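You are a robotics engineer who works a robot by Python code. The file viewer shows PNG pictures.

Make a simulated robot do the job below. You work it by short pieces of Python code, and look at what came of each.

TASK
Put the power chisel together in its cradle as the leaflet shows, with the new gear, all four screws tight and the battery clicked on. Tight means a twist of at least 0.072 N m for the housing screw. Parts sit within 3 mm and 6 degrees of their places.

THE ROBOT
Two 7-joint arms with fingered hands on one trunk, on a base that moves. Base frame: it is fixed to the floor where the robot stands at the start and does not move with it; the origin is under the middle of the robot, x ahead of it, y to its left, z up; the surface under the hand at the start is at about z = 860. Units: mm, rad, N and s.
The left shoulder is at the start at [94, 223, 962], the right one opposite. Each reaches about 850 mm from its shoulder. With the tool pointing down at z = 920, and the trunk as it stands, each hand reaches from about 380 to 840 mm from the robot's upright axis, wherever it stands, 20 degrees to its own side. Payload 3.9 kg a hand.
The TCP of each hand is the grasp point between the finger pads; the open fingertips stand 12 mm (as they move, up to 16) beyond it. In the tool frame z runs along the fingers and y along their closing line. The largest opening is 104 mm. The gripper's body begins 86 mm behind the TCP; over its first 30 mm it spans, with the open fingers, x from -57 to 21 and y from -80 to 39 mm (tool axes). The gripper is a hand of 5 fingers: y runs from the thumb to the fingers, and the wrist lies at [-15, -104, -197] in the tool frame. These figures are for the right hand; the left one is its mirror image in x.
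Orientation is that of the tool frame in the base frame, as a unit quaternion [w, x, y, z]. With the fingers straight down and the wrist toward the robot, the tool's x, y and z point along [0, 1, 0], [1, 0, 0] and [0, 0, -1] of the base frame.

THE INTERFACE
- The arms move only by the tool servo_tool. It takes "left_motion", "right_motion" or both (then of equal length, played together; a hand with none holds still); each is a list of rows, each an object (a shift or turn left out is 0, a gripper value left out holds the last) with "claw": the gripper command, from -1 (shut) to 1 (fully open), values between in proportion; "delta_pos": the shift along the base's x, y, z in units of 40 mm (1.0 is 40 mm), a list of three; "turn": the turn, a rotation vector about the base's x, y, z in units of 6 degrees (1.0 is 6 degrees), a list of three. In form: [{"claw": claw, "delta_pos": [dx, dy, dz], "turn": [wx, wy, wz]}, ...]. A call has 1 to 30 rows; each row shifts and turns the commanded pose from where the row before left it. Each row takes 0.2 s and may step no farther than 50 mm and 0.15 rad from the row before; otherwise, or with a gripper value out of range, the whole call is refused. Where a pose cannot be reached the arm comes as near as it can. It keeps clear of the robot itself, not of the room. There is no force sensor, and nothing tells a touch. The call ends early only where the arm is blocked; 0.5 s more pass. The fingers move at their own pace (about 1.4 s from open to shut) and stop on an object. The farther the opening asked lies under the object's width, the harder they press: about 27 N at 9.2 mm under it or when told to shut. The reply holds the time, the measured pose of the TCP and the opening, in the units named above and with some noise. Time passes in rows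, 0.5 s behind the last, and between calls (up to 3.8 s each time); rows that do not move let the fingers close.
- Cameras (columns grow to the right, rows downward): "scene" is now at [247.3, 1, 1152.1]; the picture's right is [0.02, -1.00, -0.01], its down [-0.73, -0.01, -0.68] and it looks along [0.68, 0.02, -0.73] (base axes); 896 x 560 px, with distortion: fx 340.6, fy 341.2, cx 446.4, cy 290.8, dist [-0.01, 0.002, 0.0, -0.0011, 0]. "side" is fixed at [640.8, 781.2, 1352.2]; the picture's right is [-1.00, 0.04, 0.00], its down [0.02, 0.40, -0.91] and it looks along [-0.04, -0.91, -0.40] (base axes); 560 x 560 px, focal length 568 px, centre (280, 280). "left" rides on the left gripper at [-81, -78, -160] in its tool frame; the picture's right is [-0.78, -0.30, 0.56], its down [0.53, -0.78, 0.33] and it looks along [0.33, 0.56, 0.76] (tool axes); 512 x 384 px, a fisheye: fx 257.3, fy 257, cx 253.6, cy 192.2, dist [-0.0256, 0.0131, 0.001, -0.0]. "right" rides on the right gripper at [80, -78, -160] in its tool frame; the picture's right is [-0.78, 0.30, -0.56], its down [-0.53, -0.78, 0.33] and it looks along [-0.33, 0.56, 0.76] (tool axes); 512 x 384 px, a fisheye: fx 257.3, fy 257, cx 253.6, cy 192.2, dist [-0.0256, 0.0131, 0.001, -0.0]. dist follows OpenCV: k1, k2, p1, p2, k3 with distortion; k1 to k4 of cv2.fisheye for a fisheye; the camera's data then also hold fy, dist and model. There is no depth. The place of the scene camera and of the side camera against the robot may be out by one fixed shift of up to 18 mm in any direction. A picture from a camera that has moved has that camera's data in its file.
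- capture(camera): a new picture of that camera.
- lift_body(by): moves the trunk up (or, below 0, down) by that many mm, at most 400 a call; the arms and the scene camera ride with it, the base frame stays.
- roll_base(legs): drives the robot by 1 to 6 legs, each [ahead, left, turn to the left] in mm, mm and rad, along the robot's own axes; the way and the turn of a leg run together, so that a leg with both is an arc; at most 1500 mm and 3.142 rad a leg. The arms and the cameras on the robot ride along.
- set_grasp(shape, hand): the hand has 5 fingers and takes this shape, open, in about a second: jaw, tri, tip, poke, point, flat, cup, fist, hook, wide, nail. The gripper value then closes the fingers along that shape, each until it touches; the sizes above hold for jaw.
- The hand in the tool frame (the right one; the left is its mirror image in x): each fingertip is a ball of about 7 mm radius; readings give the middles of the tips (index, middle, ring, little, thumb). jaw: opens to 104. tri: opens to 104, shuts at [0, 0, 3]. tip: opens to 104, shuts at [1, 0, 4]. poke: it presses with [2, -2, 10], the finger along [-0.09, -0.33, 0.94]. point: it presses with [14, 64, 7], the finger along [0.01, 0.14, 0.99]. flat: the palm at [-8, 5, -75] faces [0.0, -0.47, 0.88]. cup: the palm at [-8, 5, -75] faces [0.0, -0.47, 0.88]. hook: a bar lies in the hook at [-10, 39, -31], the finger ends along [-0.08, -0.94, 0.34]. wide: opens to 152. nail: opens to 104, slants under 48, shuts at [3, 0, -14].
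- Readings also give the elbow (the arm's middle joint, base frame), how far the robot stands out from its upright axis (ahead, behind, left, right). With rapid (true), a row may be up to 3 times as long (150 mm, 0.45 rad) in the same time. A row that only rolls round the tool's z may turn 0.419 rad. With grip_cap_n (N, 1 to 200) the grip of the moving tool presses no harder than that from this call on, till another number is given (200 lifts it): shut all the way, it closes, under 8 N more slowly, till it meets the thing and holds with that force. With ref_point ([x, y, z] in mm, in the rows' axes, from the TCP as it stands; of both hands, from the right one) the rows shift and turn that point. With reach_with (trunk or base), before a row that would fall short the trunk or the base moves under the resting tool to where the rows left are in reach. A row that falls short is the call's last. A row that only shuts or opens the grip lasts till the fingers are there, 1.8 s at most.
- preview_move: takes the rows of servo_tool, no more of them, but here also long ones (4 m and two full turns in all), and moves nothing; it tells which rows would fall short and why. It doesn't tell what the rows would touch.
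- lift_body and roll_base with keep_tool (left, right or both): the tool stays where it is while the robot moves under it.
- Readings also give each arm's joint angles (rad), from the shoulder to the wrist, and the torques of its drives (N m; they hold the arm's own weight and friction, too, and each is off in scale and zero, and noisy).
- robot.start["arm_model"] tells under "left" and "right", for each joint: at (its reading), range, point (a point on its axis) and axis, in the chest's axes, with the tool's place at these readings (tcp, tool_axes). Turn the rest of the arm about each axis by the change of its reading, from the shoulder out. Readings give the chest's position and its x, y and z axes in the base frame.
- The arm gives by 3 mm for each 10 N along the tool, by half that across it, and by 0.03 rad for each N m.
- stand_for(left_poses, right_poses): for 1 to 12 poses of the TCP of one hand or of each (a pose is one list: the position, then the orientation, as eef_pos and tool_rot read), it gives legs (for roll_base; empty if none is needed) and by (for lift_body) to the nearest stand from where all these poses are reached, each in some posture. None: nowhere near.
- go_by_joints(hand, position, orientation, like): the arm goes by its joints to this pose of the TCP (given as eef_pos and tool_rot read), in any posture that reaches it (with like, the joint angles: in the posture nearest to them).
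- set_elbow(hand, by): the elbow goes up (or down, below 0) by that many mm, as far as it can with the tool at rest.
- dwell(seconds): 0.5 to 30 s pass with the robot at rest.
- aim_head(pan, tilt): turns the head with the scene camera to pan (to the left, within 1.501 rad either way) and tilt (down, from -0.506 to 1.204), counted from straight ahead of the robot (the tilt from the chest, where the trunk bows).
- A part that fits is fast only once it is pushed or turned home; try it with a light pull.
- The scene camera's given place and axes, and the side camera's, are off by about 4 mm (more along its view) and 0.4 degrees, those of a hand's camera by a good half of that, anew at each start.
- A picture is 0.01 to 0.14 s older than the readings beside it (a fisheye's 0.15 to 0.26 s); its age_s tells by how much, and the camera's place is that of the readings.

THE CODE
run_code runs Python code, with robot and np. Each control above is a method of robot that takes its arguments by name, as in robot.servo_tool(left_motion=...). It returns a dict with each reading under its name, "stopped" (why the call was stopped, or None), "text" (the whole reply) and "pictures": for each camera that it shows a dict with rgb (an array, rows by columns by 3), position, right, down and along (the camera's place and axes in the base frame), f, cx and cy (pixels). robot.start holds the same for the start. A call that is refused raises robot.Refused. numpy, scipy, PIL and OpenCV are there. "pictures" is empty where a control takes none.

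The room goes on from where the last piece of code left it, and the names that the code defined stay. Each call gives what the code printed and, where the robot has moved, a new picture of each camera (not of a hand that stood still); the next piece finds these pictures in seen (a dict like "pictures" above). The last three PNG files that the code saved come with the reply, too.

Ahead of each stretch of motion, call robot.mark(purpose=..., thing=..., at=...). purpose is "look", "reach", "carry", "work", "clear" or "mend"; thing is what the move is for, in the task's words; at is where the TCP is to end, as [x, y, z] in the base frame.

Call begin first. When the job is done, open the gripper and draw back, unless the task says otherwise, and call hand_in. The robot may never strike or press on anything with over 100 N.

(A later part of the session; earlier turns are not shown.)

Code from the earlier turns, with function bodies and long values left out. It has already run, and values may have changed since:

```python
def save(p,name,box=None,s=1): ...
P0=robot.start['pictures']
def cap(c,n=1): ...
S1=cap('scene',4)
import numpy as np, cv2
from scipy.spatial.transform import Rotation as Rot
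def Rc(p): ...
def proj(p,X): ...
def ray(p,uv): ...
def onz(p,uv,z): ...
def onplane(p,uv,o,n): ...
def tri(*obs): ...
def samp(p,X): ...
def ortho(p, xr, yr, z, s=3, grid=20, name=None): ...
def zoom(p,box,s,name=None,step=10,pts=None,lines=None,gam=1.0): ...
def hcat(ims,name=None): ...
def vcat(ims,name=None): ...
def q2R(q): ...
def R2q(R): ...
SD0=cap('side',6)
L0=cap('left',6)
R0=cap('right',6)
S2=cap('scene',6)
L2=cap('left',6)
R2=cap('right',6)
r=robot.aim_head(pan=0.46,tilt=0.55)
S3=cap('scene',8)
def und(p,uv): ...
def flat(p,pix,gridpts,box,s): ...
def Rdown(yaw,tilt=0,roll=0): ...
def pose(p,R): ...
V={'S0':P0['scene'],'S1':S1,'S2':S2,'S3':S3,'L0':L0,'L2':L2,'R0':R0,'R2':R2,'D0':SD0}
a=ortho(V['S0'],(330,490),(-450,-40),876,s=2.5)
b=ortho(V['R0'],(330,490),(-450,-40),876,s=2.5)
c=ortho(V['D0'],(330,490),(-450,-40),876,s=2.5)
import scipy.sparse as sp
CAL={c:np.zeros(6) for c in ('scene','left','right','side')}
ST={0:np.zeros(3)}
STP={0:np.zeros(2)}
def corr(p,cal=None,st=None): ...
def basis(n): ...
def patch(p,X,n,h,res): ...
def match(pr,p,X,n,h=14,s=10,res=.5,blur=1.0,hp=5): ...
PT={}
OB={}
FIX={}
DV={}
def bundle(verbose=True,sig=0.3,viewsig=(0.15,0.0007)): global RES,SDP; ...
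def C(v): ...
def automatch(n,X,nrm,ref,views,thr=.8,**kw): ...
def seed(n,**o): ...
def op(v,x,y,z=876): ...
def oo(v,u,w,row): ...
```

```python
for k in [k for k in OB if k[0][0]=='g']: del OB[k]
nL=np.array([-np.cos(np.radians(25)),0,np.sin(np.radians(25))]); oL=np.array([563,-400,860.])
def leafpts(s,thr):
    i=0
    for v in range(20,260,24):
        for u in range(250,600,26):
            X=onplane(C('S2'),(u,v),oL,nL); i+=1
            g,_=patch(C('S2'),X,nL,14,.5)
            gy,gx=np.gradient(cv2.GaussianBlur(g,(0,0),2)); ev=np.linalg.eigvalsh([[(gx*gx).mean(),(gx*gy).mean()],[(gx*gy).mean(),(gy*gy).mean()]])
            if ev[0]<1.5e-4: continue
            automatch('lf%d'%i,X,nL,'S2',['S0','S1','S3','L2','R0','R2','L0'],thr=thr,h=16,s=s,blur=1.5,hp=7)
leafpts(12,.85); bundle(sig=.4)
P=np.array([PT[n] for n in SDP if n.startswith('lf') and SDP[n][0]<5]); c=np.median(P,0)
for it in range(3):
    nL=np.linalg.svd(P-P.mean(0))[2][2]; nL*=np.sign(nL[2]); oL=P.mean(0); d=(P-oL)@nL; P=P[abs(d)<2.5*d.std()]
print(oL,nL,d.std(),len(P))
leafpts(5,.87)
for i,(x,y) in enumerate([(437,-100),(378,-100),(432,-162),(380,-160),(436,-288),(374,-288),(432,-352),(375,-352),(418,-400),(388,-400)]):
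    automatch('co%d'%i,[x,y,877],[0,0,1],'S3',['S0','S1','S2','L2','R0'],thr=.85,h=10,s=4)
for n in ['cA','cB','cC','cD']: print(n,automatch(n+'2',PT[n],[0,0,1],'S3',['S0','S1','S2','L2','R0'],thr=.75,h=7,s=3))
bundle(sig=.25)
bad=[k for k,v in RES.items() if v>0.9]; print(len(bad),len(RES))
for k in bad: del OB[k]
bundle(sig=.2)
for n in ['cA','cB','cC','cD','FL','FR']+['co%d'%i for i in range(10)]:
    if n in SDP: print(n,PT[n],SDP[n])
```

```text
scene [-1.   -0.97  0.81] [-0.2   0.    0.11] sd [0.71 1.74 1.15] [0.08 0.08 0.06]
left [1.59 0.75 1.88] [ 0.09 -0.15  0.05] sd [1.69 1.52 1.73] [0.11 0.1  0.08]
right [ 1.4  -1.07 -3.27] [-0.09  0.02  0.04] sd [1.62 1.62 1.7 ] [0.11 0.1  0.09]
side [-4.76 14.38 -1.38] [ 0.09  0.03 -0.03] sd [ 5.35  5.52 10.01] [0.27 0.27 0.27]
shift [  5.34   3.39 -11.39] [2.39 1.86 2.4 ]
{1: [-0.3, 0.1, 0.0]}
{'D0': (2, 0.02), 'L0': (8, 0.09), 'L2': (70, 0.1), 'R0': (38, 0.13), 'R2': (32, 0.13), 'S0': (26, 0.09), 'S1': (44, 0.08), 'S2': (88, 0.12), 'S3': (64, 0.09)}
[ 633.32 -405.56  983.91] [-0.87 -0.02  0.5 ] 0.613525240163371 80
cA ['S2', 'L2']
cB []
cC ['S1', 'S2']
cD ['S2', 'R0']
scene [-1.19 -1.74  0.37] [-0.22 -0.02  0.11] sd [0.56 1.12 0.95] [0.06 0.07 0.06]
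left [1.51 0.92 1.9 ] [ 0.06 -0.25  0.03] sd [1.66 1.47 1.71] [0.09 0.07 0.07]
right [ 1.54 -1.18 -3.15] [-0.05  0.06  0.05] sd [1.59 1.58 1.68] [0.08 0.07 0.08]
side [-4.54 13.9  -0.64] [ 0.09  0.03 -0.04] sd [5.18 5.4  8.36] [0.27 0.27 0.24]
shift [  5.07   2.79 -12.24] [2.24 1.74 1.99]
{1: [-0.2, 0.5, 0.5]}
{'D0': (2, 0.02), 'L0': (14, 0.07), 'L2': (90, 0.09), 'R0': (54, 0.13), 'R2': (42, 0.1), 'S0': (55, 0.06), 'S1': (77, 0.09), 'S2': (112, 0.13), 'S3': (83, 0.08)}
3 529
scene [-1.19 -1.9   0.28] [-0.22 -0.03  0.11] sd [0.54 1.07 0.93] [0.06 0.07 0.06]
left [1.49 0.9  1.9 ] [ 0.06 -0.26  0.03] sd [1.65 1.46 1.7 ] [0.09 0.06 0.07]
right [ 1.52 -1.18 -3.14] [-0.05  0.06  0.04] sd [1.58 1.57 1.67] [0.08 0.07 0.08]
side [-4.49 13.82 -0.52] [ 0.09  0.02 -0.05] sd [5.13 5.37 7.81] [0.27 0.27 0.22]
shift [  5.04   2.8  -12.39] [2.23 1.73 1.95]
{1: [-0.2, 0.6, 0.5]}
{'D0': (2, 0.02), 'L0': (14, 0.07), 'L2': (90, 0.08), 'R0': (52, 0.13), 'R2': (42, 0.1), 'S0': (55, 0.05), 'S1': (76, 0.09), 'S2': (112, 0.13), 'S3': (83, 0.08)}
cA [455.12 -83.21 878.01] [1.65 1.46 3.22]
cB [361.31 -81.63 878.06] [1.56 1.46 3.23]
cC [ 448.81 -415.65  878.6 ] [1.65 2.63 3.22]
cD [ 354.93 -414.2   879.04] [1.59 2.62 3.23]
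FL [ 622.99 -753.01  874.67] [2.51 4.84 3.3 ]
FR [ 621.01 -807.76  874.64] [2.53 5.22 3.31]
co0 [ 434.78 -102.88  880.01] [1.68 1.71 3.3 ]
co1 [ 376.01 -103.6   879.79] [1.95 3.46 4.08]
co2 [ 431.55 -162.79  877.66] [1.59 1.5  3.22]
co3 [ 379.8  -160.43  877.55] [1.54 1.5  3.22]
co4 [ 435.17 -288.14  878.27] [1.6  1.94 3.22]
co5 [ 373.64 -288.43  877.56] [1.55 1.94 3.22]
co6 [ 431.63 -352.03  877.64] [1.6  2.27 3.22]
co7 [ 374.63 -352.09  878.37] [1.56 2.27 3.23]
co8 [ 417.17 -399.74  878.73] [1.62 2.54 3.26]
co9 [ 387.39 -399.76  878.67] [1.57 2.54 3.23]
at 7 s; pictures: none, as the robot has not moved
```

```python
open('kin.py','w').write('''
AM=robot.start['arm_model']
def fk(h,q,full=False):
    m=AM[h]; R=np.eye(3); t=np.zeros(3); pts=[];axs=[]
    for i in range(7):
        a=np.array(m['axis'][i]); a=a/np.linalg.norm(a); p=np.array(m['point'][i])
        pts.append(R@p+t); axs.append(R@a)
        th=q[i]-m['at'][i]; K=np.array([[0,-a[2],a[1]],[a[2],0,-a[0]],[-a[1],a[0],0]])
        Ri=np.eye(3)+np.sin(th)*K+(1-np.cos(th))*K@K
        t=t+R@(p-Ri@p); R=R@Ri
    P=R@np.array(m['tcp'])+t; RT=R@np.array(m['tool_axes']).T
    return (P,RT,np.array(pts),np.array(axs)) if full else (P,RT)
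def chest(r): return np.array(r['chest position'],float),np.array(r['chest axes'],float).T
def ik1(h,p,R,q,n=60):
    lo,hi=np.array(AM[h]['range']).T; q=np.clip(np.array(q,float),lo,hi)
    for i in range(n):
        P,RT,pts,axs=fk(h,q,True); e=np.r_[(p-P)/300,Rot.from_matrix(R@RT.T).as_rotvec()]
        if np.abs(e).max()<5e-4: return q,0.
        J=np.vstack([np.cross(axs,P-pts).T/300,axs.T])
        d=J.T@np.linalg.solve(J@J.T+2e-3*np.eye(6),e)
        blk=((q<=lo)&(d<0))|((q>=hi)&(d>0))
        if blk.any(): J[:,blk]=0; d=J.T@np.linalg.solve(J@J.T+2e-3*np.eye(6),e)
        q=np.clip(q+d*min(1,.5/np.abs(d).max()),lo,hi)
    return q,float(np.linalg.norm(e))
def iks(h,p,R,ch,n=25,seed=0):
    c,Rc_=ch; pc=Rc_.T@(np.array(p,float)-c); Rr=Rc_.T@R
    lo,hi=np.array(AM[h]['range']).T; rg=np.random.default_rng(seed); out=[]
    for i in range(n):
        q0=rg.uniform(lo,hi); q0[:4]=rg.uniform([0,0,-1.6,.4],[2.6,1.6,.8,2.])
        q,e=ik1(h,pc,Rr,q0,40)
        if e<2e-3:
            pts=fk(h,q,True)[2]@Rc_.T+c; out.append((float(np.minimum(q-lo,hi-q).min()),q,pts[3],pts[5]))
    return sorted(out,key=lambda o:-o[0])
''')
exec(open('kin.py').read())
ch=chest(r); print(ch)
# leaflet corners
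for n,o in [('BR',dict(S2=(601,266),R2=(133,152))),('TR',dict(S1=(540,217),R0=(419,172))),('TL',dict(S1=(338,202),R0=(250,7)))]:
    print(n,tri(*[(C(v),u) for v,u in o.items()]))
print(onplane(C('R0'),(419,172),oL,nL),onplane(C('S2'),(629,0),oL,nL), onz(C('R2'),(185,91),861))
for nm,uv in [('pinL',(647,184)),('RL',(633.7,165.8)),('RR',(671.3,166.8)),('rearL',(621,146.5)),('rearR',(652,147.5))]: print(nm,onz(C('S2'),uv,875))
def show(h,p,R,dch,n=25):
    o=iks(h,p,R,(ch[0]+dch,ch[1]),n)
    print(h,p,dch,len(o))
    seen_=set()
    for m,q,e,w in o:
        k=(q[5]>0,q[4]>0,q[6]>0)
        if k in seen_: continue
        seen_.add(k); print('   m %.2f'%m,q,e.round(),w.round())
for d in ([60,-150,0],[60,-150,100],[80,-250,100]):
    show('right',[745,-785,873],Rdown(88),np.array(d)); show('right',[745,-785,873],Rdown(-92),np.array(d))
for d in ([60,0,0],[60,0,100],[60,150,100],[60,300,100],[60,400,100]):
    show('right',[405,-257,890],Rdown(179),np.array(d))
```

```text
(array([  60.2, -442.5,  972.2]), array([[ 0.95, -0.01,  0.3 ],
       [ 0.01,  1.  ,  0.  ],
       [-0.3 ,  0.  ,  0.95]]))
BR (array([ 570.8, -622.8,  866.9]), [[-1.0, -1.4], [-0.1, 1.2]])
TR (array([ 716.8, -608.1, 1129. ]), [[1.7, 1.1], [-0.1, -2.2]])
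TL (array([ 711.3, -202.2, 1122.6]), [[0.5, 1.0], [0.2, -0.9]])
[ 719.55 -616.4  1125.41] [ 706.69 -618.69 1102.89] [ 768.06 -620.63  861.  ]
pinL [ 755.95 -752.52  875.  ]
RL [ 818.81 -755.13  875.  ]
RR [ 816.28 -819.05  875.  ]
rearL [ 897.78 -761.12  875.  ]
rearR [ 894.51 -818.42  875.  ]
right [745, -785, 873] [  60 -150    0] 16
   m 0.38 [ 1.99  0.42 -1.38  0.61  2.06 -1.62 -1.25] [ 463. -927. 1003.] [ 756. -890. 1070.]
   m 0.35 [ 1.96  0.41 -1.24  0.61 -1.2   1.66  1.91] [ 465. -925.  994.] [ 756. -890. 1070.]
   m 0.17 [ 2.16 -0.14  1.95  0.6   1.75  1.84  1.29] [ 473. -785. 1047.] [ 756. -890. 1070.]
right [745, -785, 873] [  60 -150    0] 19
   m 0.09 [ 2.21  0.11 -2.01  0.75  1.53 -1.92  2.08] [ 470. -829. 1062.] [ 733. -680. 1070.]
   m 0.06 [ 2.18  0.12 -1.93  0.75 -1.68  1.95 -1.07] [ 472. -832. 1055.] [ 734. -680. 1070.]
   m 0.01 [ 1.73 -0.39  0.46  0.75 -1.32 -2.    1.28] [ 462. -695.  936.] [ 733. -680. 1070.]
   m 0.00 [ 1.73 -0.39  0.45  0.74  1.83  2.   -1.86] [ 462. -695.  936.] [ 734. -680. 1070.]
right [745, -785, 873] [  60 -150  100] 16
   m 0.55 [ 1.83  0.48 -1.41  0.72  2.06 -1.46 -1.3 ] [ 459. -945. 1052.] [ 756. -890. 1070.]
   m 0.46 [ 1.73  0.45 -1.11  0.72 -1.34  1.55  1.87] [ 460. -937. 1028.] [ 756. -890. 1070.]
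   m 0.20 [ 1.97 -0.2   1.81  0.72  1.93  1.78  1.16] [ 481. -765. 1088.] [ 756. -890. 1070.]
right [745, -785, 873] [  60 -150  100] 19
   m 0.16 [ 2.02  0.16 -1.91  0.84 -1.76  1.84 -0.93] [ 482. -845. 1103.] [ 734. -680. 1070.]
   m 0.10 [ 1.96  0.18 -1.75  0.84  1.23 -1.91  2.19] [ 483. -850. 1086.] [ 733. -680. 1070.]
   m 0.05 [ 1.49 -0.35  0.26  0.84 -1.12 -1.96  1.38] [ 451. -705.  963.] [ 733. -680. 1070.]
   m 0.04 [ 1.49 -0.36  0.28  0.84  2.    1.95 -1.77] [ 451. -702.  964.] [ 734. -680. 1070.]
right [745, -785, 873] [  80 -250  100] 17
   m 0.70 [ 1.82  0.41 -1.43  0.95  2.02 -1.3  -1.06] [  486. -1026.  1050.] [ 756. -890. 1070.]
   m 0.61 [ 1.73  0.39 -1.2   0.94 -1.32  1.4   2.12] [  486. -1020.  1024.] [ 756. -890. 1070.]
   m 0.04 [ 2.25 -0.31  2.52  0.94  1.37  1.43  1.16] [ 476. -823. 1163.] [ 756. -890. 1070.]
right [745, -785, 873] [  80 -250  100] 12
   m 0.17 [ 2.16 -0.16 -2.39  0.72 -1.19  1.71 -0.86] [ 489. -845. 1139.] [ 734. -680. 1070.]
   m 0.10 [ 2.   -0.06 -1.89  0.72  1.44 -1.91  2.3 ] [ 501. -873. 1098.] [ 733. -680. 1070.]
right [405, -257, 890] [60  0  0] 4
   m 0.07 [ 2.26 -0.33 -1.64  1.07 -0.52  1.68  1.45] [ 438. -538. 1075.] [ 510. -244. 1087.]
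   m 0.06 [ 2.04 -0.35 -1.33  1.07  2.29 -1.82 -1.51] [ 453. -533. 1016.] [ 510. -244. 1087.]
right [405, -257, 890] [ 60   0 100] 11
   m 0.09 [ 1.96 -0.31 -1.59  1.16 -0.83  1.61  1.5 ] [ 461. -543. 1089.] [ 510. -244. 1087.]
   m 0.09 [ 1.84 -0.32 -1.44  1.16  2.14 -1.71 -1.56] [ 462. -541. 1054.] [ 510. -244. 1087.]
right [405, -257, 890] [ 60 150 100] 11
   m 0.38 [ 1.88  0.16 -1.51  1.71 -0.9   1.62  1.61] [ 484. -545. 1067.] [ 510. -244. 1087.]
   m 0.32 [ 1.81  0.15 -1.43  1.71  2.18 -1.69 -1.49] [ 484. -543. 1045.] [ 510. -244. 1087.]
right [405, -257, 890] [ 60 300 100] 11
   m 0.22 [ 1.79  0.61 -1.39  2.01  2.22 -1.79 -1.61] [ 437. -535. 1042.] [ 510. -244. 1087.]
   m 0.18 [ 1.73  0.6  -1.32  2.01 -0.94  1.83  1.57] [ 438. -532. 1027.] [ 510. -244. 1087.]
right [405, -257, 890] [ 60 400 100] 11
   m 0.16 [-0.56  2.4   0.77  2.08 -0.66  1.47  0.91] [ 359. -473. 1215.] [ 510. -244. 1087.]
   m 0.10 [ 1.79  0.92 -1.39  2.08  2.22 -1.91 -1.81] [ 373. -512. 1048.] [ 510. -244. 1087.]
at 7 s; pictures: none, as the robot has not moved
```

```python
S3c=C('S3')
a=zoom(S3c,(90,280,600,560),2.5,step=40,gam=0.5); a.save('a.png')
for uv in [(320,450),(128,337),(215,370)]:
    print(uv,[onz(S3c,uv,z).round() for z in (0,250,500,800)])
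ortho(C('R0'),(-200,450),(-600,300),250,s=1.2,grid=100,name='b.png')
zoom(C('S0'),(0,480,896,560),1.8,'c.png',step=40,gam=0.45)
```

```text
(320, 450) [array([340., 307.,   0.]), array([318., 155., 250.]), array([297.,   2., 500.]), array([ 271., -181.,  800.])]
(128, 337) [array([ 358., 1571.,    0.]), array([ 332., 1142.,  250.]), array([307., 712., 500.]), array([276., 197., 800.])]
(215, 370) [array([407., 961.,   0.]), array([371., 665., 250.]), array([334., 369., 500.]), array([291.,  15., 800.])]
at 7 s; pictures: a.png, b.png, c.png
```

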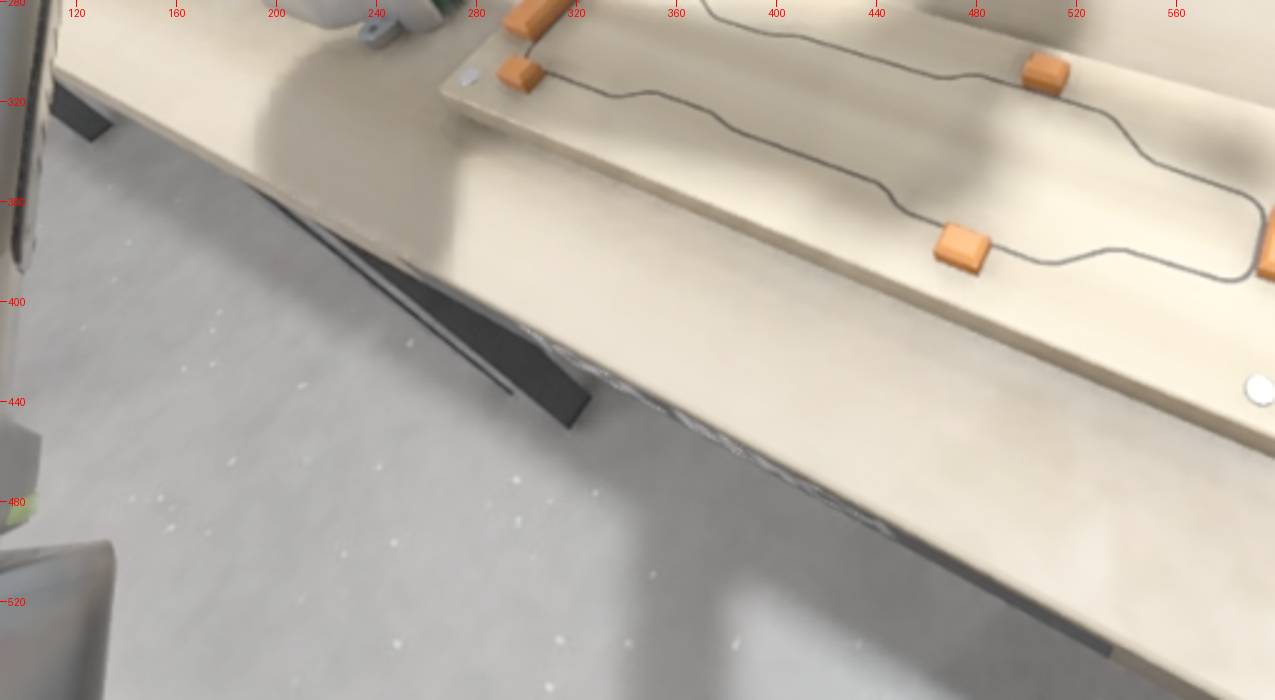

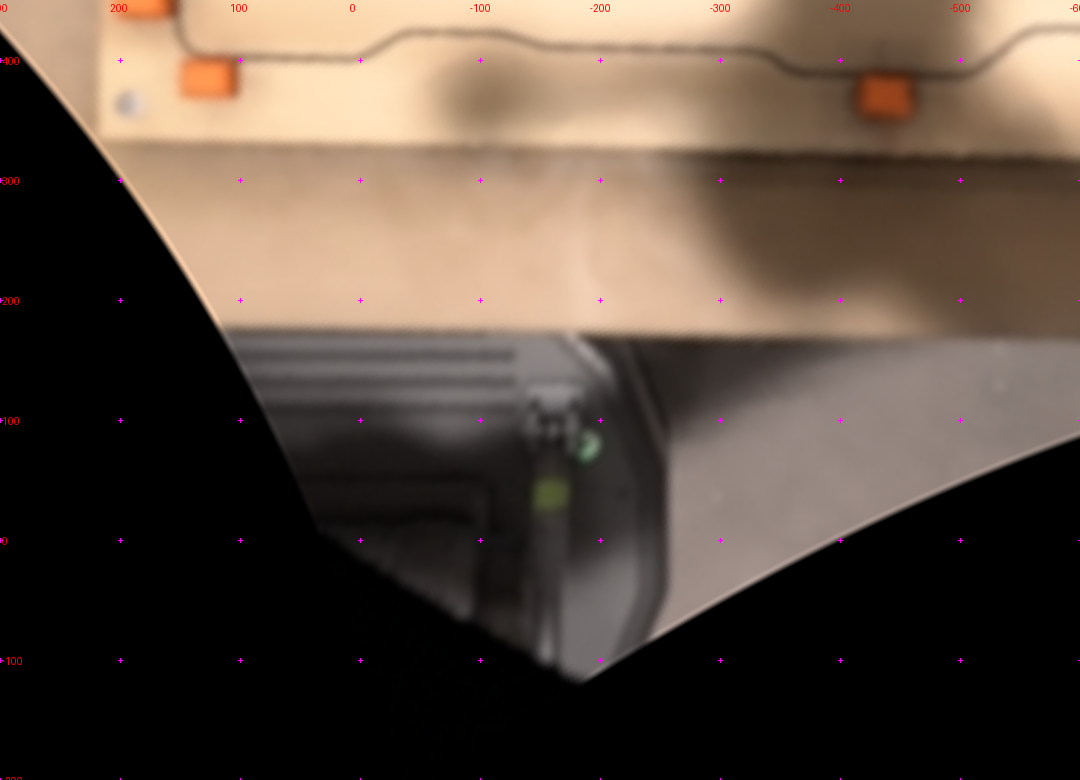

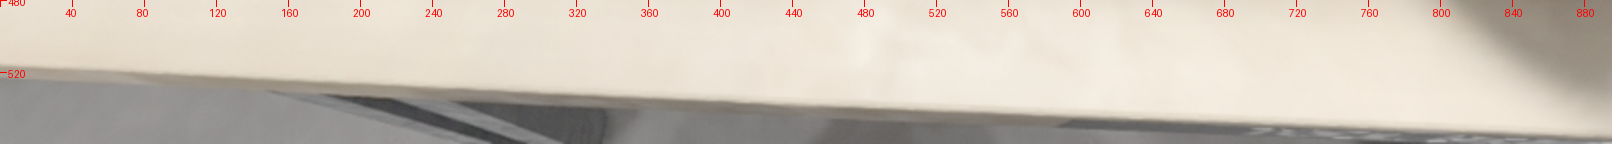

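```python
open('mv.py','w').write('''
from scipy.spatial.transform import Slerp
LAST={}
def upd(r):
    LAST.clear(); LAST.update(r)
    if r.get('stopped'): print('STOPPED:',r['stopped'])
    return r
def P_(h,r=None): return np.array((r or LAST)[h+'_eef_pos'],float)
def R_(h,r=None): return q2R((r or LAST)[h+'_tool_rot'])
def ypr(R):
    R0=np.array([[0,1,0],[1,0,0],[0,0,-1.]]).T; M=R@R0.T
    e=Rot.from_matrix(M).as_euler('ZYX',degrees=True); return e
def stat(hs=('right',)):
    for h in hs: print(h,'t',LAST['time'],P_(h),'yaw/pitch/roll',ypr(R_(h)),'open',LAST[h+'_opening'],'q',np.array(LAST[h+'_joint angles']),'elbow',LAST[h+'_elbow'])
NV=[10]
def snap(cams=('scene','right'),n=4):
    k=NV[0]; NV[0]+=1; out=[]
    for c in cams:
        ps=[];rs=[]
        for i in range(n):
            r=robot.capture(camera=c); ps.append(r['pictures'][c]); rs.append(r)
        p=dict(ps[-1]); p['rgb']=np.clip(np.mean([q['rgb'].astype(float) for q in ps],0)+.5,0,255).astype(np.uint8)
        for a in ('position','right','down','along'): p[a]=np.mean([q[a] for q in ps],0)
        p['cam']=c; p['st']=0
        rr=rs[-1] if 'right_eef_pos' in rs[-1] else LAST
        p['rd']={a:b for a,b in rr.items() if a not in('pictures','text')}
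        if 'right_eef_pos' in rs[-1]:
            for h in ('left','right'):
                p[h+'_P']=np.mean([P_(h,r) for r in rs],0); p[h+'_R']=Rot.from_matrix([R_(h,r) for r in rs]).mean().as_matrix()
        else:
            for h in ('left','right'): p[h+'_P']=P_(h); p[h+'_R']=R_(h)
        nm={'scene':'S','left':'L','right':'R','side':'D'}[c]+str(k); V[nm]=p; out.append(nm)
    print('views',out); return out
''')
exec(open('mv.py').read())
robot.mark(purpose="reach",thing="lower housing shell",at=[733,-783,873])
r=upd(robot.roll_base(legs=[[65,-140,0]]))
r=upd(robot.aim_head(pan=-0.35,tilt=0.45))
stat(('left','right')); print(r['robot x, y, heading'],r['chest position'])
o=iks('right',[715,-783,985],Rdown(88),chest(r))
for m,q,e,w in o[:6]: print(m,q,e,w)
like=[q for m,q,e,w in o if q[5]<0 and q[4]>0][0]
try:
    r=upd(robot.go_by_joints(hand='right',position=[715,-783,985],orientation=R2q(Rdown(88)),like=[float(x) for x in like]))
    stat()
except robot.Refused as e: print('refused',e)
```

```text
left t 10.4 [ 560.4 -466.8 1112.8] yaw/pitch/roll [0.32 0.24 0.08] open 103.7 q [ 2.4   0.48 -1.08  1.61  1.48 -2.01  1.08] elbow [410.8, -221.6, 1121.8]
right t 10.4 [ 507.9 -904.6 1092. ] yaw/pitch/roll [0.16 0.16 0.16] open 103.5 q [ 2.4   1.08 -1.03  1.8  -1.52  2.01 -2.43] elbow [305.0, -1083.2, 1055.6]
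[68.9, -583.1, 0.007] [125.7, -580.4, 972.5]
<string>:23: RuntimeWarning: divide by zero encountered in scalar divide
0.22310712401633026 [ 2.17  0.44 -1.33  0.63  2.08 -1.78 -1.12] [ 452.64 -922.9  1056.72] [ 726.3  -888.03 1182.2 ]
0.16018466984919466 [ 2.11  0.42 -1.1   0.63 -1.26  1.85  2.04] [ 459.16 -917.27 1042.53] [ 726.53 -888.04 1182.22]
0.14746483527875132 [ 2.1   0.41 -1.06  0.63  1.84 -1.86 -1.09] [ 460.35 -916.26 1039.53] [ 726.25 -888.03 1182.19]
0.141675872977169 [ 2.09  0.41 -1.04  0.63 -1.31  1.87  2.05] [ 460.97 -915.21 1038.7 ] [ 726.53 -888.04 1182.22]
0.1400949807028875 [ 2.09  0.41 -1.03  0.63  1.82 -1.87 -1.09] [ 461.08 -915.28 1038.17] [ 726.33 -888.04 1182.21]
0.1185951537011336 [ 2.07  0.4  -0.96  0.63  1.76 -1.89 -1.09] [ 463.11 -912.67 1033.91] [ 726.27 -888.03 1182.2 ]
right t 16.6 [ 716.  -782.7  983.8] yaw/pitch/roll [87.94  0.23  0.22] open 103.6 q [ 2.2   0.45 -1.39  0.64  2.12 -1.77 -1.13] elbow [448.4, -925.5, 1059.0]
at 17 s; pictures: scene, right, left, side
```

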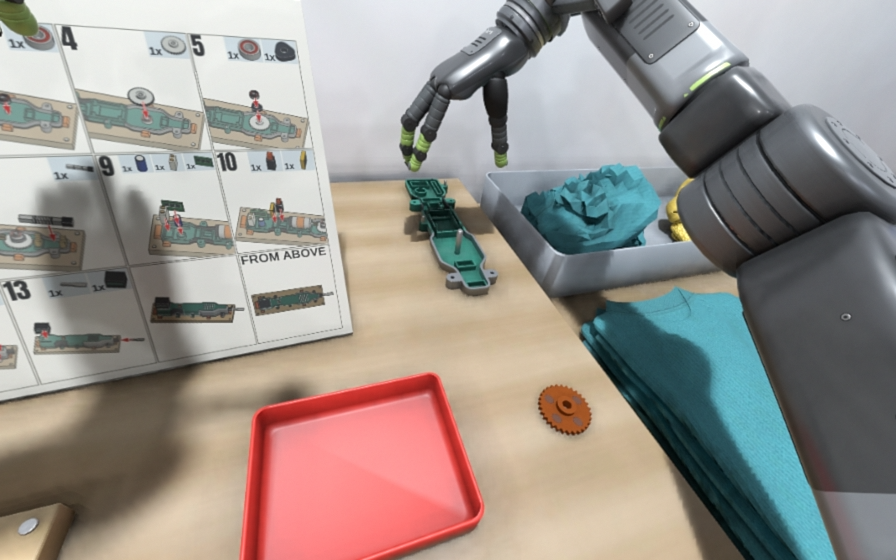

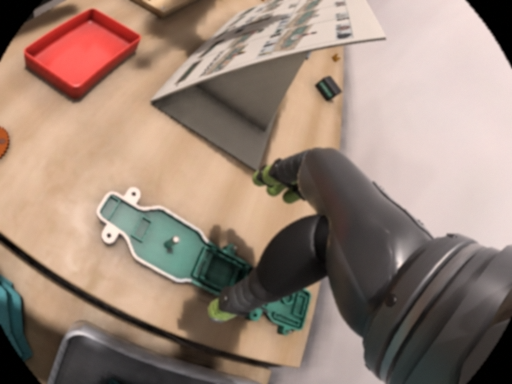

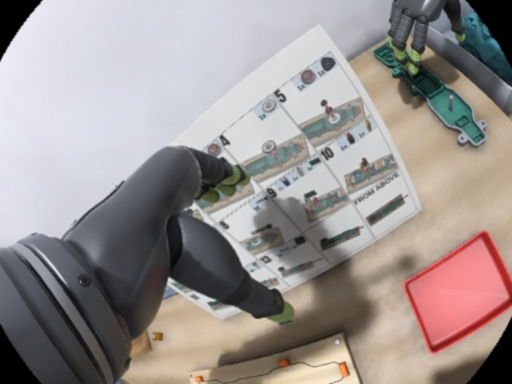

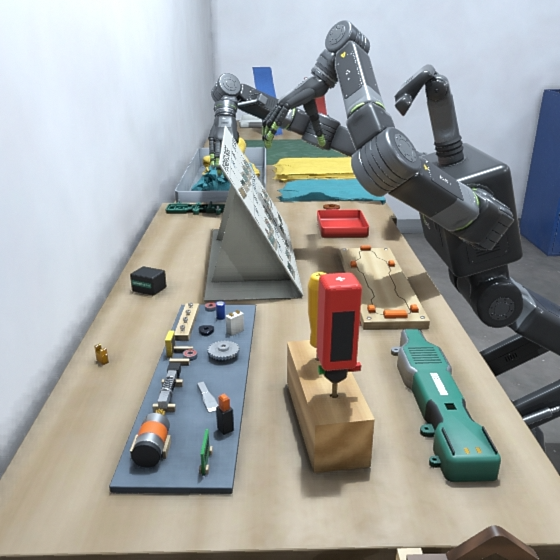

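```python
exec(open('ba.py').read().split('def corr')[0].split('CAL=')[0])
for k in V: V[k]['st']=0
ST.clear(); ST[0]=np.zeros(3)
print(snap(('scene','right','left'),6))
print(robot.capture(camera='right').keys())
zoom(C('S10'),(60,20,340,330),4.5,'a.png',step=20)
zoom(C('S10'),(390,165,510,305),9,'b.png',step=10,gam=.7)
zoom(C('R10'),(90,175,320,345),6,'c.png',step=10,gam=.7)
```

```text
views ['S10', 'R10', 'L10']
['S10', 'R10', 'L10']
dict_keys(['stopped', 'text', 'taken', 'pictures'])
at 17 s; pictures: a.png, b.png, c.png
```

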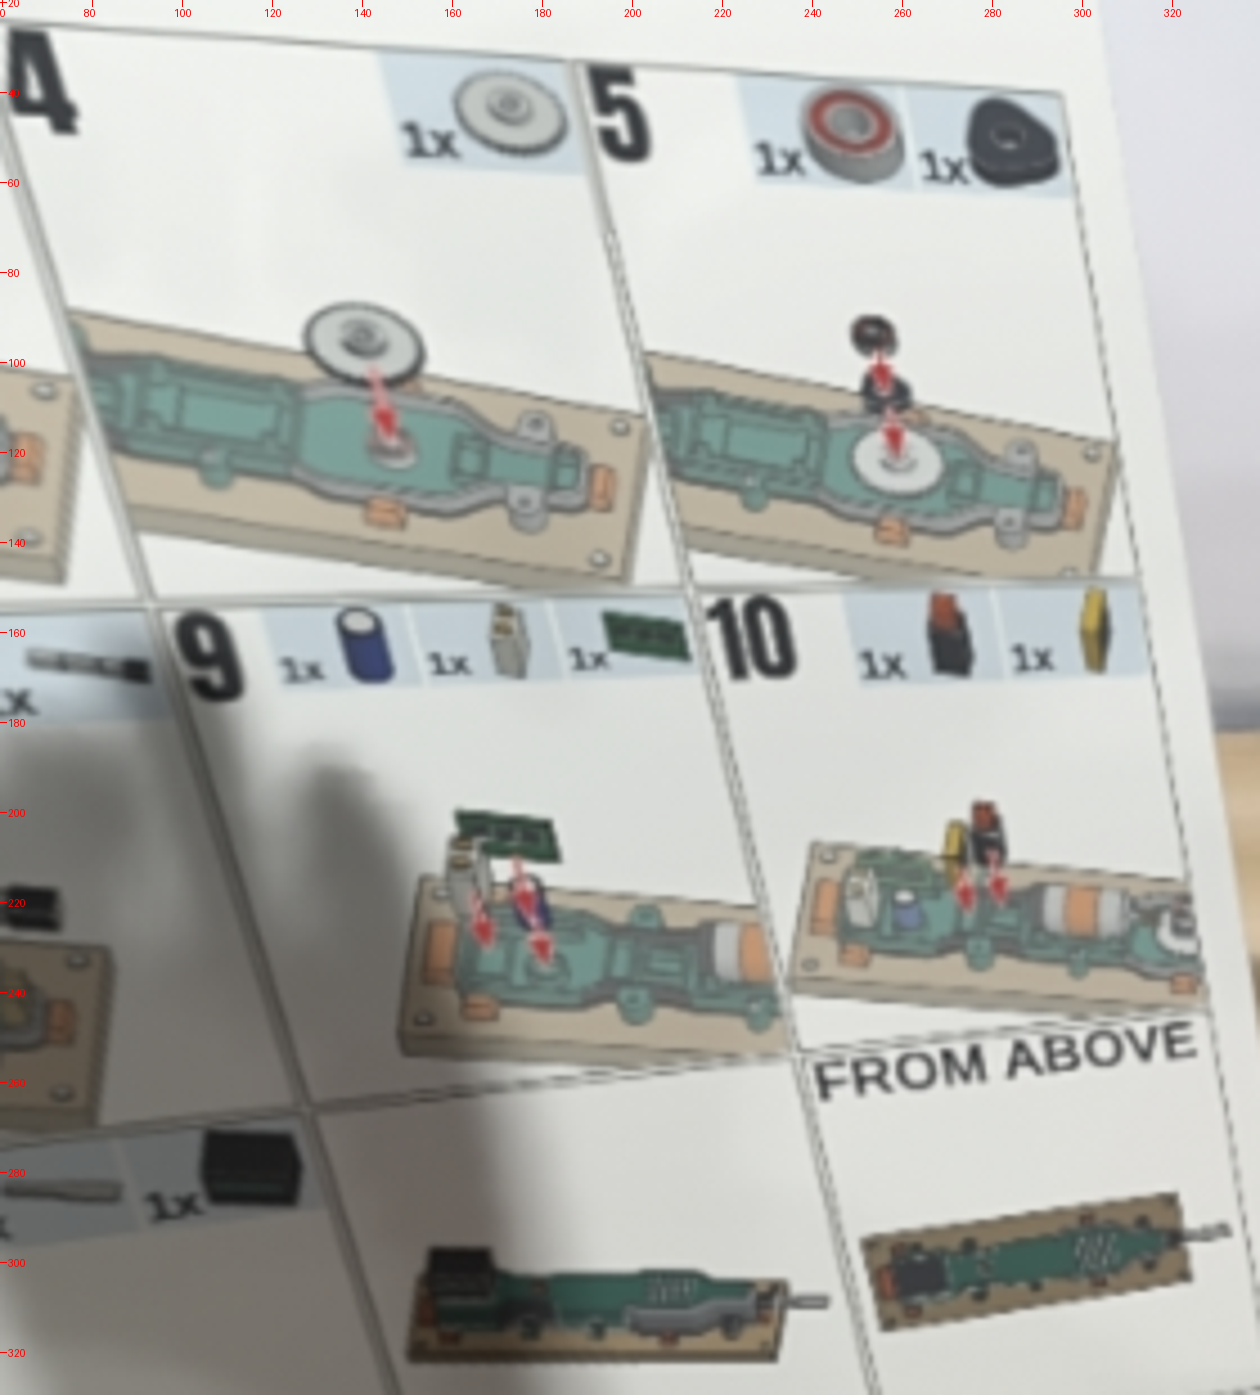

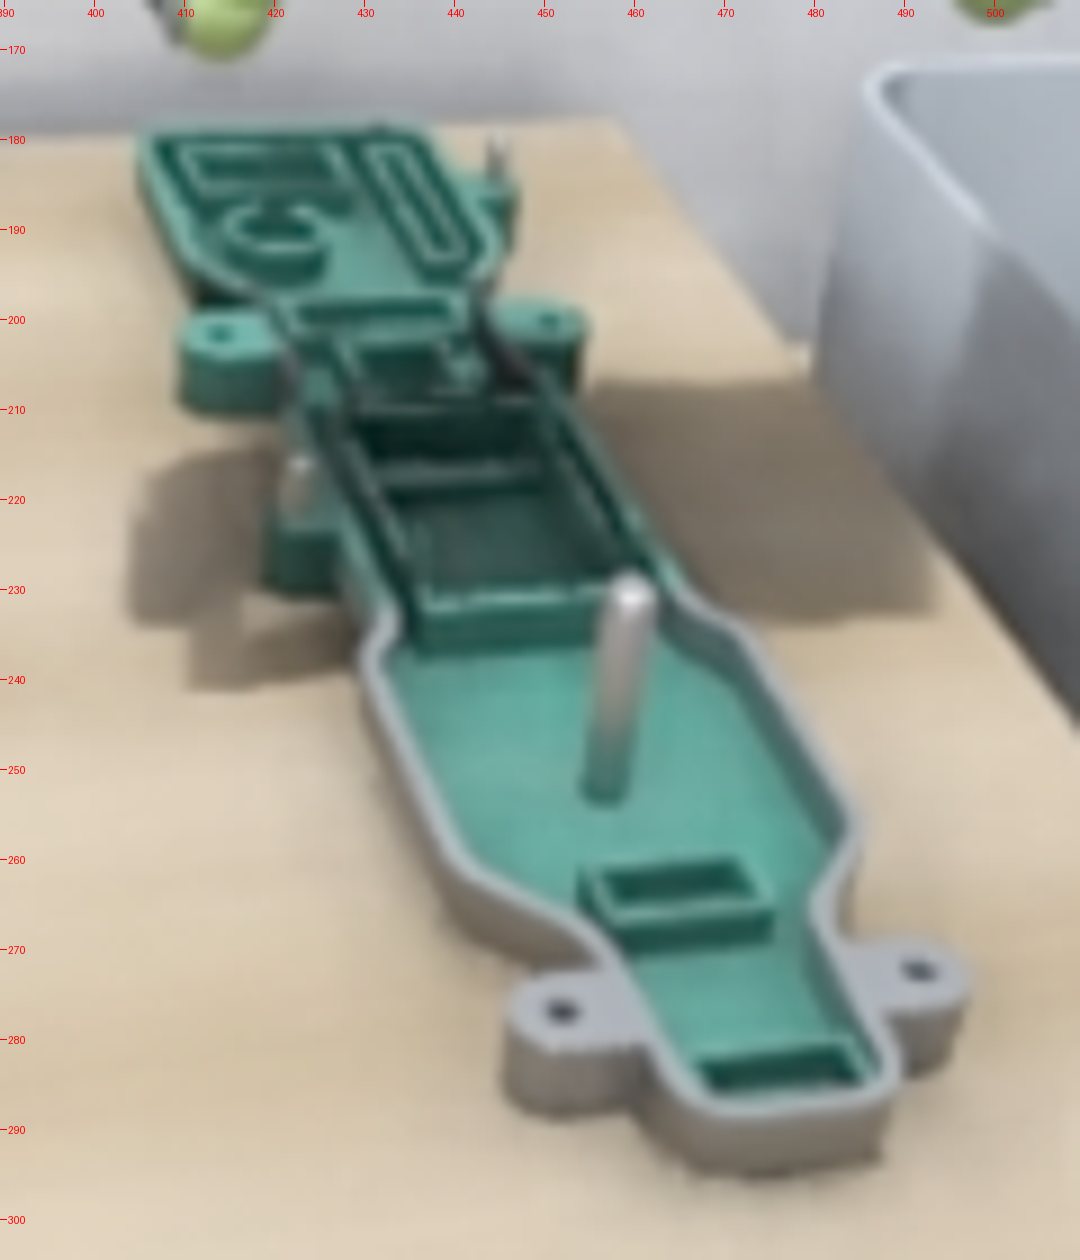

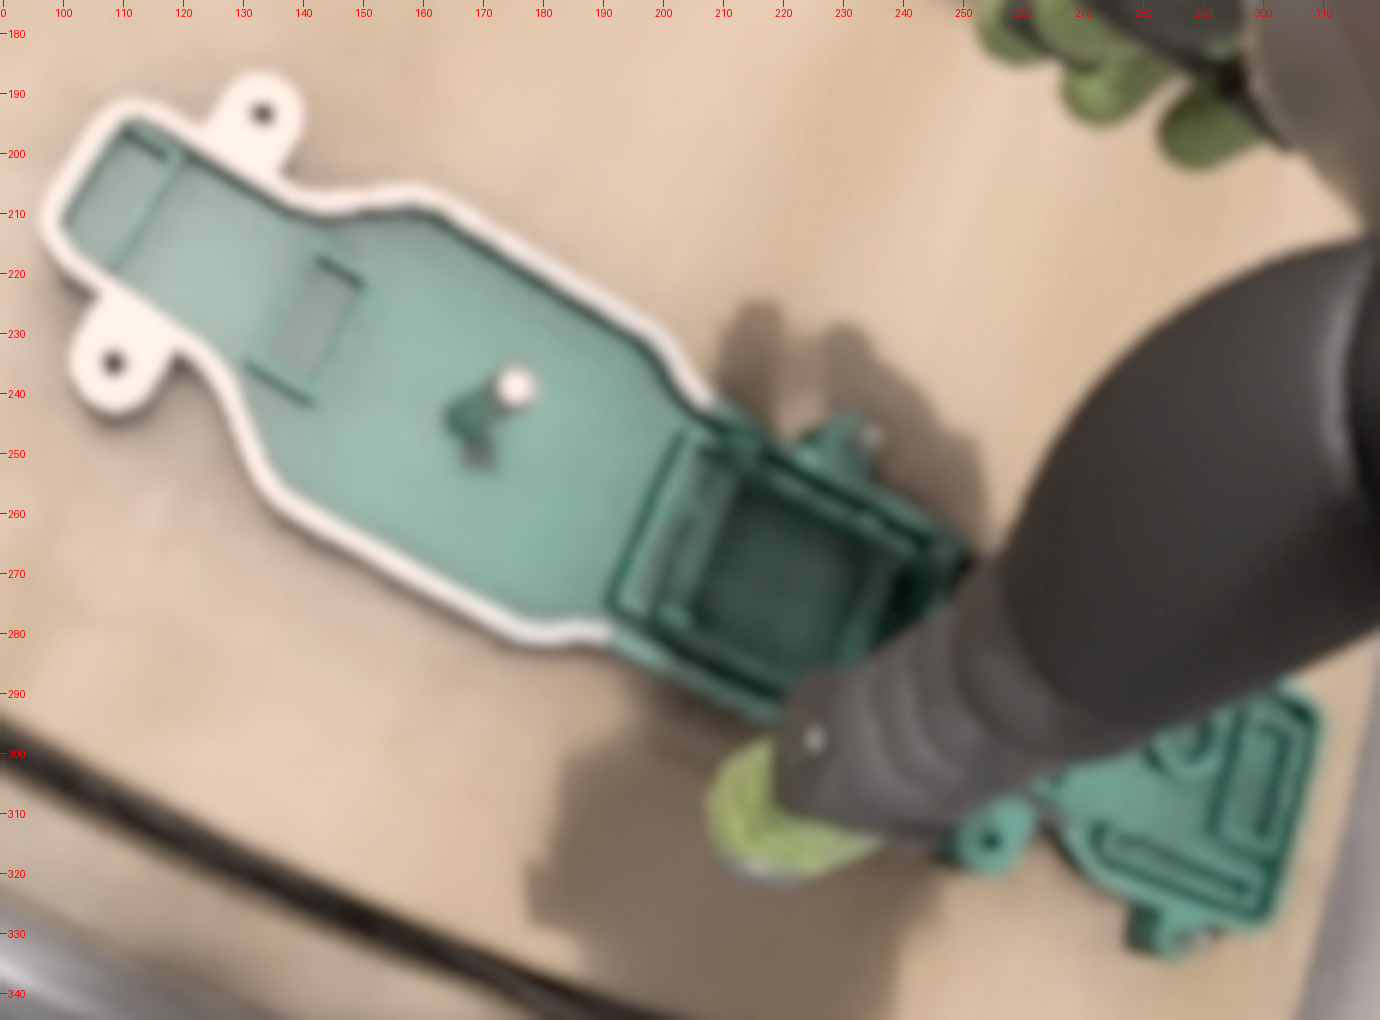

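```python
def add(n,**o):
    for v,uv in o.items(): OB[(n,v)]=np.array(uv,float)
    ob=[(C(v),uv) for (m,v),uv in OB.items() if m==n]
    if len(ob)>1: PT[n]=tri(*ob)[0]
add('FL',S10=(451.8,276.8),R10=(133,193.2)); add('FR',S10=(491.4,272.3),R10=(108.3,234.8))
add('RL',S10=(414,201.6),S2=(633.7,165.8)); add('RR',S10=(450.5,200.2),R10=(254.4,314.5),S2=(671.3,166.8))
add('post0',S10=(459.6,231),R10=(175.3,238.8),S2=(697.5,194),R2=(240,151.5))
def extend(views,pref=('lf','co','c'),thr=.87):
    k=0
    for n in list(SDP):
        if n.startswith('lf'): nr=nL; ref='S2'; kw=dict(h=16,s=4,blur=1.5,hp=7)
        elif n.startswith('co'): nr=[0,0,1]; ref='S3'; kw=dict(h=10,s=4)
        else: continue
        if not n.startswith(pref) or (n,ref) not in OB: continue
        X=onplane(C(ref),OB[(n,ref)],PT[n],nr)
        for v in views:
            d=C(v)['position']-X
            if d@nr/np.linalg.norm(d)<.35: continue
            uv,sc=match(C(ref),C(v),X,nr,**kw)
            if uv is not None and sc>thr: OB[(n,v)]=uv; k+=1
    print('added',k)
extend(['S10','L10','R10'])
bundle(sig=.2)
print({k:round(v,1) for k,v in RES.items() if v>.6})
for n in ['FL','FR','RL','RR','post0','cA','cB','cC','cD']: print(n,PT[n],SDP[n])
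z=PT['FL'][2]
hcat([ortho(C('R10'),(585,915),(-840,-725),z,s=4,grid=10),ortho(C('S10'),(585,915),(-840,-725),z,s=4,grid=10)],'a.png')
```

```text
added 91
scene [-1.78 -2.58  0.16] [-0.16  0.    0.12] sd [0.39 0.92 0.46] [0.05 0.03 0.03]
left [ 2.94 -0.19  1.04] [ 0.18 -0.25 -0.02] sd [0.92 0.67 1.25] [0.05 0.05 0.04]
right [ 2.64 -0.1  -2.58] [-0.02  0.09  0.08] sd [0.9  0.75 1.24] [0.07 0.05 0.04]
side [-4.41 13.85 -0.69] [ 0.09  0.03 -0.02] sd [4.72 4.99 5.67] [0.27 0.27 0.22]
shift [  4.23   0.86 -13.09] [0.7  0.54 1.8 ]
{}
{'D0': (2, 0.0), 'L0': (14, 0.07), 'L10': (47, 0.1), 'L2': (90, 0.08), 'R0': (52, 0.14), 'R10': (4, 0.09), 'R2': (43, 0.13), 'S0': (55, 0.06), 'S1': (76, 0.09), 'S10': (49, 0.08), 'S2': (115, 0.15), 'S3': (83, 0.08)}
{('co0', 'L2'): np.float64(0.6), ('co6', 'S1'): np.float64(0.8), ('co7', 'S2'): np.float64(0.8), ('post0', 'S2'): np.float64(0.8), ('lf127', 'S3'): np.float64(0.8)}
FL [ 622.98 -755.59  873.43] [0.34 0.4  1.61]
FR [ 621.09 -810.36  873.39] [0.33 0.45 1.62]
RL [ 821.82 -759.14  872.18] [1.74 0.84 1.83]
RR [ 815.89 -821.77  873.42] [0.61 0.51 1.69]
post0 [ 683.61 -785.12  899.29] [0.35 0.43 1.64]
cA [454.68 -84.62 877.28] [0.52 0.37 1.58]
cB [360.71 -83.04 877.45] [0.52 0.38 1.58]
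cC [ 448.46 -417.62  877.72] [0.5  0.32 1.59]
cD [ 354.41 -416.2   878.3 ] [0.51 0.33 1.61]
at 17 s; pictures: a.png
```

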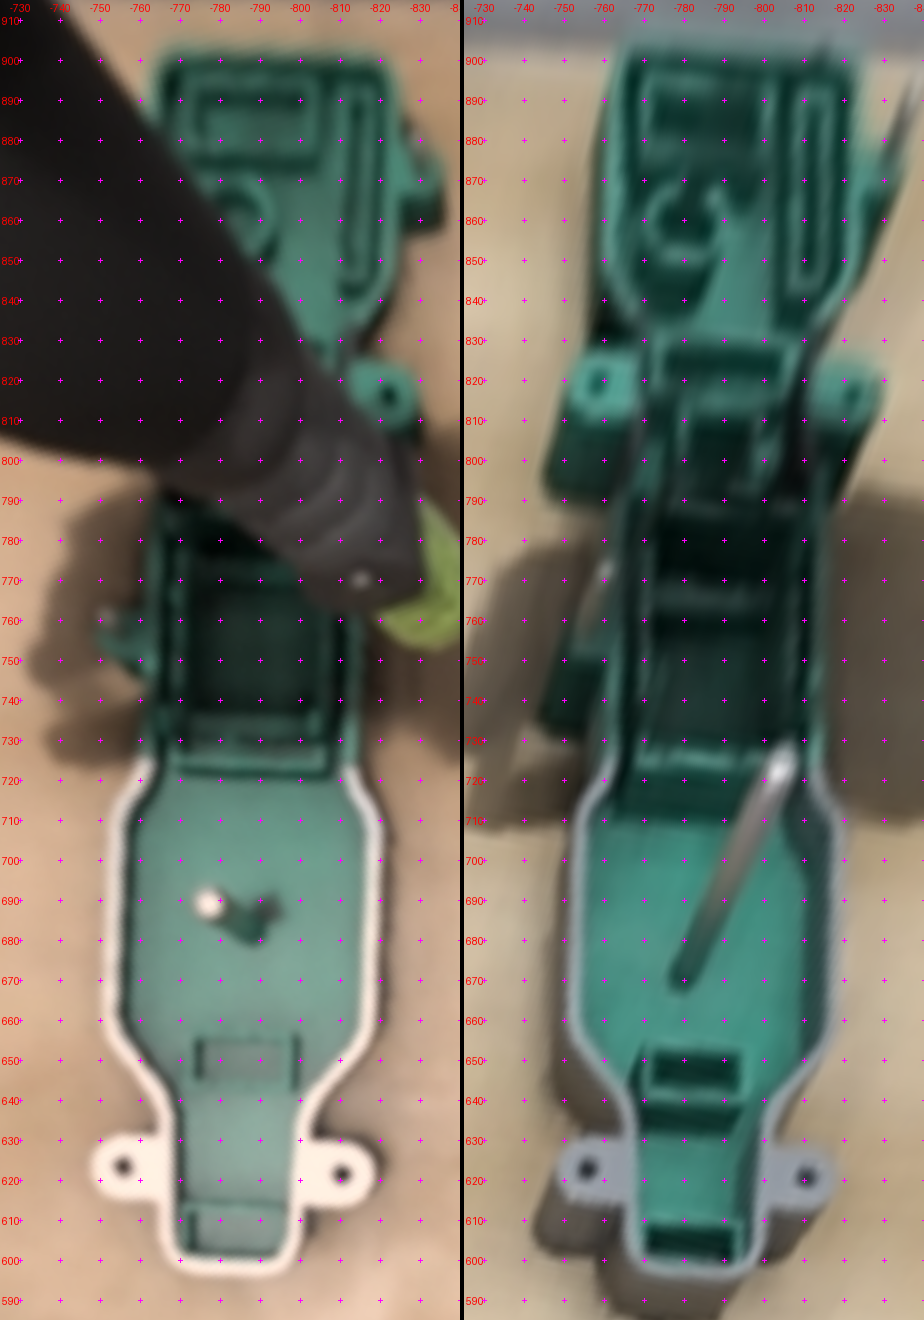

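```python
open('mv2.py','w').write('''
def claw_of(w): return float(np.clip(w/104*2-1,-1,1))
def plan(h,wps,v=40,w=0.12,p0=None,R0=None,ease=True,nmin=1):
    # wps: list of (pos,R or None,claw or None); one eased path through all, corners rounded by the sampling
    p0=P_(h) if p0 is None else p0; R0=R_(h) if R0 is None else R0
    ps=[np.array(p0,float)]; Rs=[R0]; cl=[None]
    for wp in wps:
        wp=list(wp)+[None]*(3-len(wp))
        ps.append(ps[-1] if wp[0] is None else np.array(wp[0],float)); Rs.append(Rs[-1] if wp[1] is None else wp[1]); cl.append(wp[2])
    T=[0.]
    for i in range(1,len(ps)):
        a=np.linalg.norm(Rot.from_matrix(Rs[i]@Rs[i-1].T).as_rotvec())
        vi=v[i-1] if hasattr(v,'__len__') else v
        T.append(T[-1]+max(np.linalg.norm(ps[i]-ps[i-1])/vi,a/w,1e-3))
    tot=T[-1]
    if ease and tot>2.5:
        n=int(np.ceil(tot+1.5)); wt=np.ones(n); wt[[0,-1]]=.45
        if n>4: wt[[1,-2]]=.8
        while tot/wt.sum()>1.0: wt=np.insert(wt,len(wt)//2,1.)
        ts=np.cumsum(wt)/wt.sum()*tot
    else:
        n=max(nmin,int(np.ceil(tot-1e-6))); ts=np.arange(1,n+1)/n*tot
    ts=np.minimum(ts,tot); sl=Slerp(T,Rot.from_matrix(Rs)); ps=np.array(ps)
    rows=[]; pp=ps[0]; Rp=Rs[0]; tp=0
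    for t in ts:
        p=np.array([np.interp(t,T,ps[:,k]) for k in range(3)]); R=sl(t).as_matrix()
        row={'delta_pos':[float(x) for x in (p-pp)/40],'turn':[float(x) for x in Rot.from_matrix(R@Rp.T).as_rotvec()/np.radians(6)]}
        for i in range(1,len(T)):
            if cl[i] is not None and T[i-1]<t+1e-9 and T[i-1]>=tp-1e-9: row['claw']=float(cl[i])
        rows.append(row); pp,Rp,tp=p,R,t
    return rows
def run(h,rows,other=None,**kw):
    o='left' if h=='right' else 'right'
    if other is not None:
        n=max(len(rows),len(other)); z={'delta_pos':[0,0,0]}
        rows=rows+[dict(z) for i in range(n-len(rows))]; other=other+[dict(z) for i in range(n-len(other))]
    for i in range(0,len(rows),30):
        a={h+'_motion':rows[i:i+30]}
        if other is not None: a[o+'_motion']=other[i:i+30]
        r=upd(robot.servo_tool(**a,**kw))
        if r.get('stopped'): break
    return r
def go(h,wps,v=40,w=.12,ease=True,**kw):
    rows=plan(h,wps,v,w,ease=ease); r=run(h,rows,**kw)
    tp=[x[0] for x in wps if x[0] is not None]; tR=[x[1] for x in wps if len(x)>1 and x[1] is not None]
    print('rows',len(rows),'err',(P_(h)-np.array(tp[-1])) if tp else None, np.degrees(Rot.from_matrix(R_(h)@tR[-1].T).as_rotvec()) if tR else None)
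    return r
def prev(h,wps,v=40,w=.12):
    rows=plan(h,wps,v,w)
    if len(rows)>30: rows=plan(h,wps,v*len(rows)/27,w*len(rows)/27)
    print(robot.preview_move(**{h+'_motion':rows})['text'])
def grip(h,c,**kw): return upd(robot.servo_tool(**{h+'_motion':[{'claw':float(c)}]},**kw))
def tips(h,r=None): return P_(h,r)+np.array((r or LAST)[h+'_fingertips'])@R_(h,r).T
def ball(p,X,rad=7):
    d=np.array(X)-p['position']; d/=np.linalg.norm(d); a=np.cross(d,[0,0.01,1.]); a/=np.linalg.norm(a); b=np.cross(d,a); t=np.linspace(0,2*np.pi,25)[:,None]
    return X+rad*(np.cos(t)*a+np.sin(t)*b)
def circ(c,rad,n=(0,0,1)):
    n=np.array(n,float); n/=np.linalg.norm(n); a=np.cross(n,[1,0.013,0.02]); a/=np.linalg.norm(a); b=np.cross(n,a); t=np.linspace(0,2*np.pi,37)[:,None]
    return np.array(c,float)+rad*(np.cos(t)*a+np.sin(t)*b)
def zat(v,X,half,s=None,name=None,**kw):
    p=C(v) if isinstance(v,str) else v; uv=proj(p,np.array(X,float)); s=s or max(1,int(600/(2*half)))
    return zoom(p,(uv[0]-half,uv[1]-half,uv[0]-half+2*half,uv[1]-half+2*half),s,name,**kw)
''')
exec(open('mv2.py').read())
r=upd(robot.set_grasp(shape='tri',hand='right')); print(r['right_fingertips'],r['right_opening'])
Rg=Rdown(87.8)
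prev('right',[([779,-789,900],Rg,claw_of(72)),([779,-789,874],)])
```

```text
[[9.3, 57.6, 3.4], [-9.1, 58.7, 3.9], [-26.3, -6.6, -53.1], [-36.8, -8.5, -53.9], [-0.1, -58.8, 2.3]] 102.0
right hand would fall short: row 3, 4 (row 3: joint 4 at its end (1 is at the shoulder); short by 20.0 mm and 0.0 rad; the last pose is in reach with the trunk moved by -50.0 mm; with reach_with the robot looks for a place from which the rows are in reach)
right fingertips at the last pose, as now bent (base frame): [[772.0, -731.0, 872.0], [790.0, -731.0, 871.0], [804.0, -798.0, 928.0], [814.0, -800.0, 929.0], [776.0, -848.0, 873.0]]
at 17 s; pictures: scene, side
```

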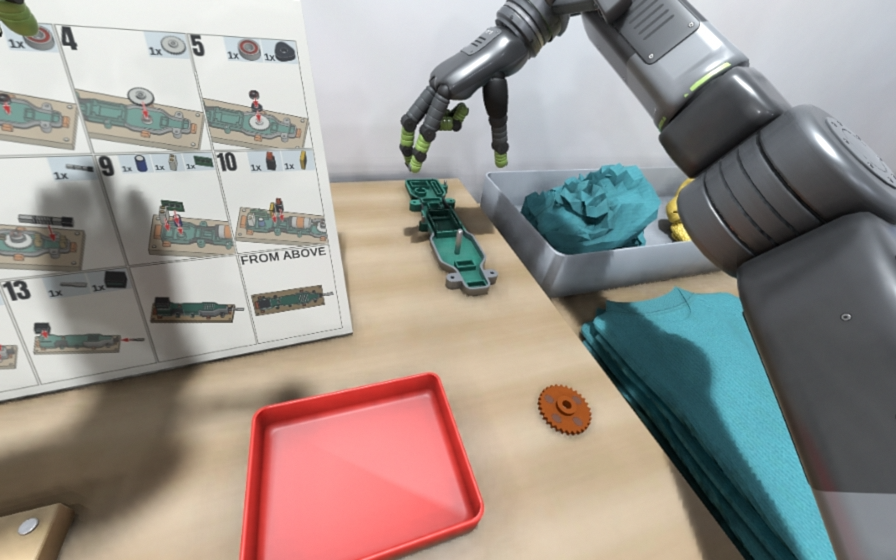

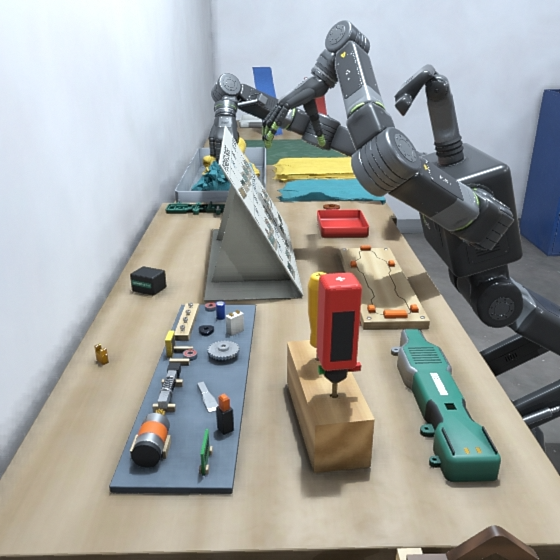

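```python
Rg=Rdown(87.8,0,-9)
prev('right',[([778,-789,900],Rg,claw_of(72)),([778,-789,873],)])
def rdview(v,h='right'): return tips(h,V[v]['rd'])
T=rdview('S10')
hcat([zat('S10',T[0],25,12,lines=[ball(C('S10'),t) for t in T]),zat('S10',T[4],25,12,lines=[ball(C('S10'),t) for t in T])],'a.png')
hcat([zat('R10',T[1],30,10,lines=[ball(C('R10'),t) for t in T]),zat('R10',T[4],30,10,lines=[ball(C('R10'),t) for t in T])],'b.png')
```

```text
every row is in reach
right fingertips at the last pose, as now bent (base frame): [[771.0, -731.0, 870.0], [789.0, -731.0, 872.0], [794.0, -797.0, 931.0], [804.0, -800.0, 933.0], [775.0, -848.0, 872.0]]
at 17 s; pictures: scene, side, a.png, b.png
```

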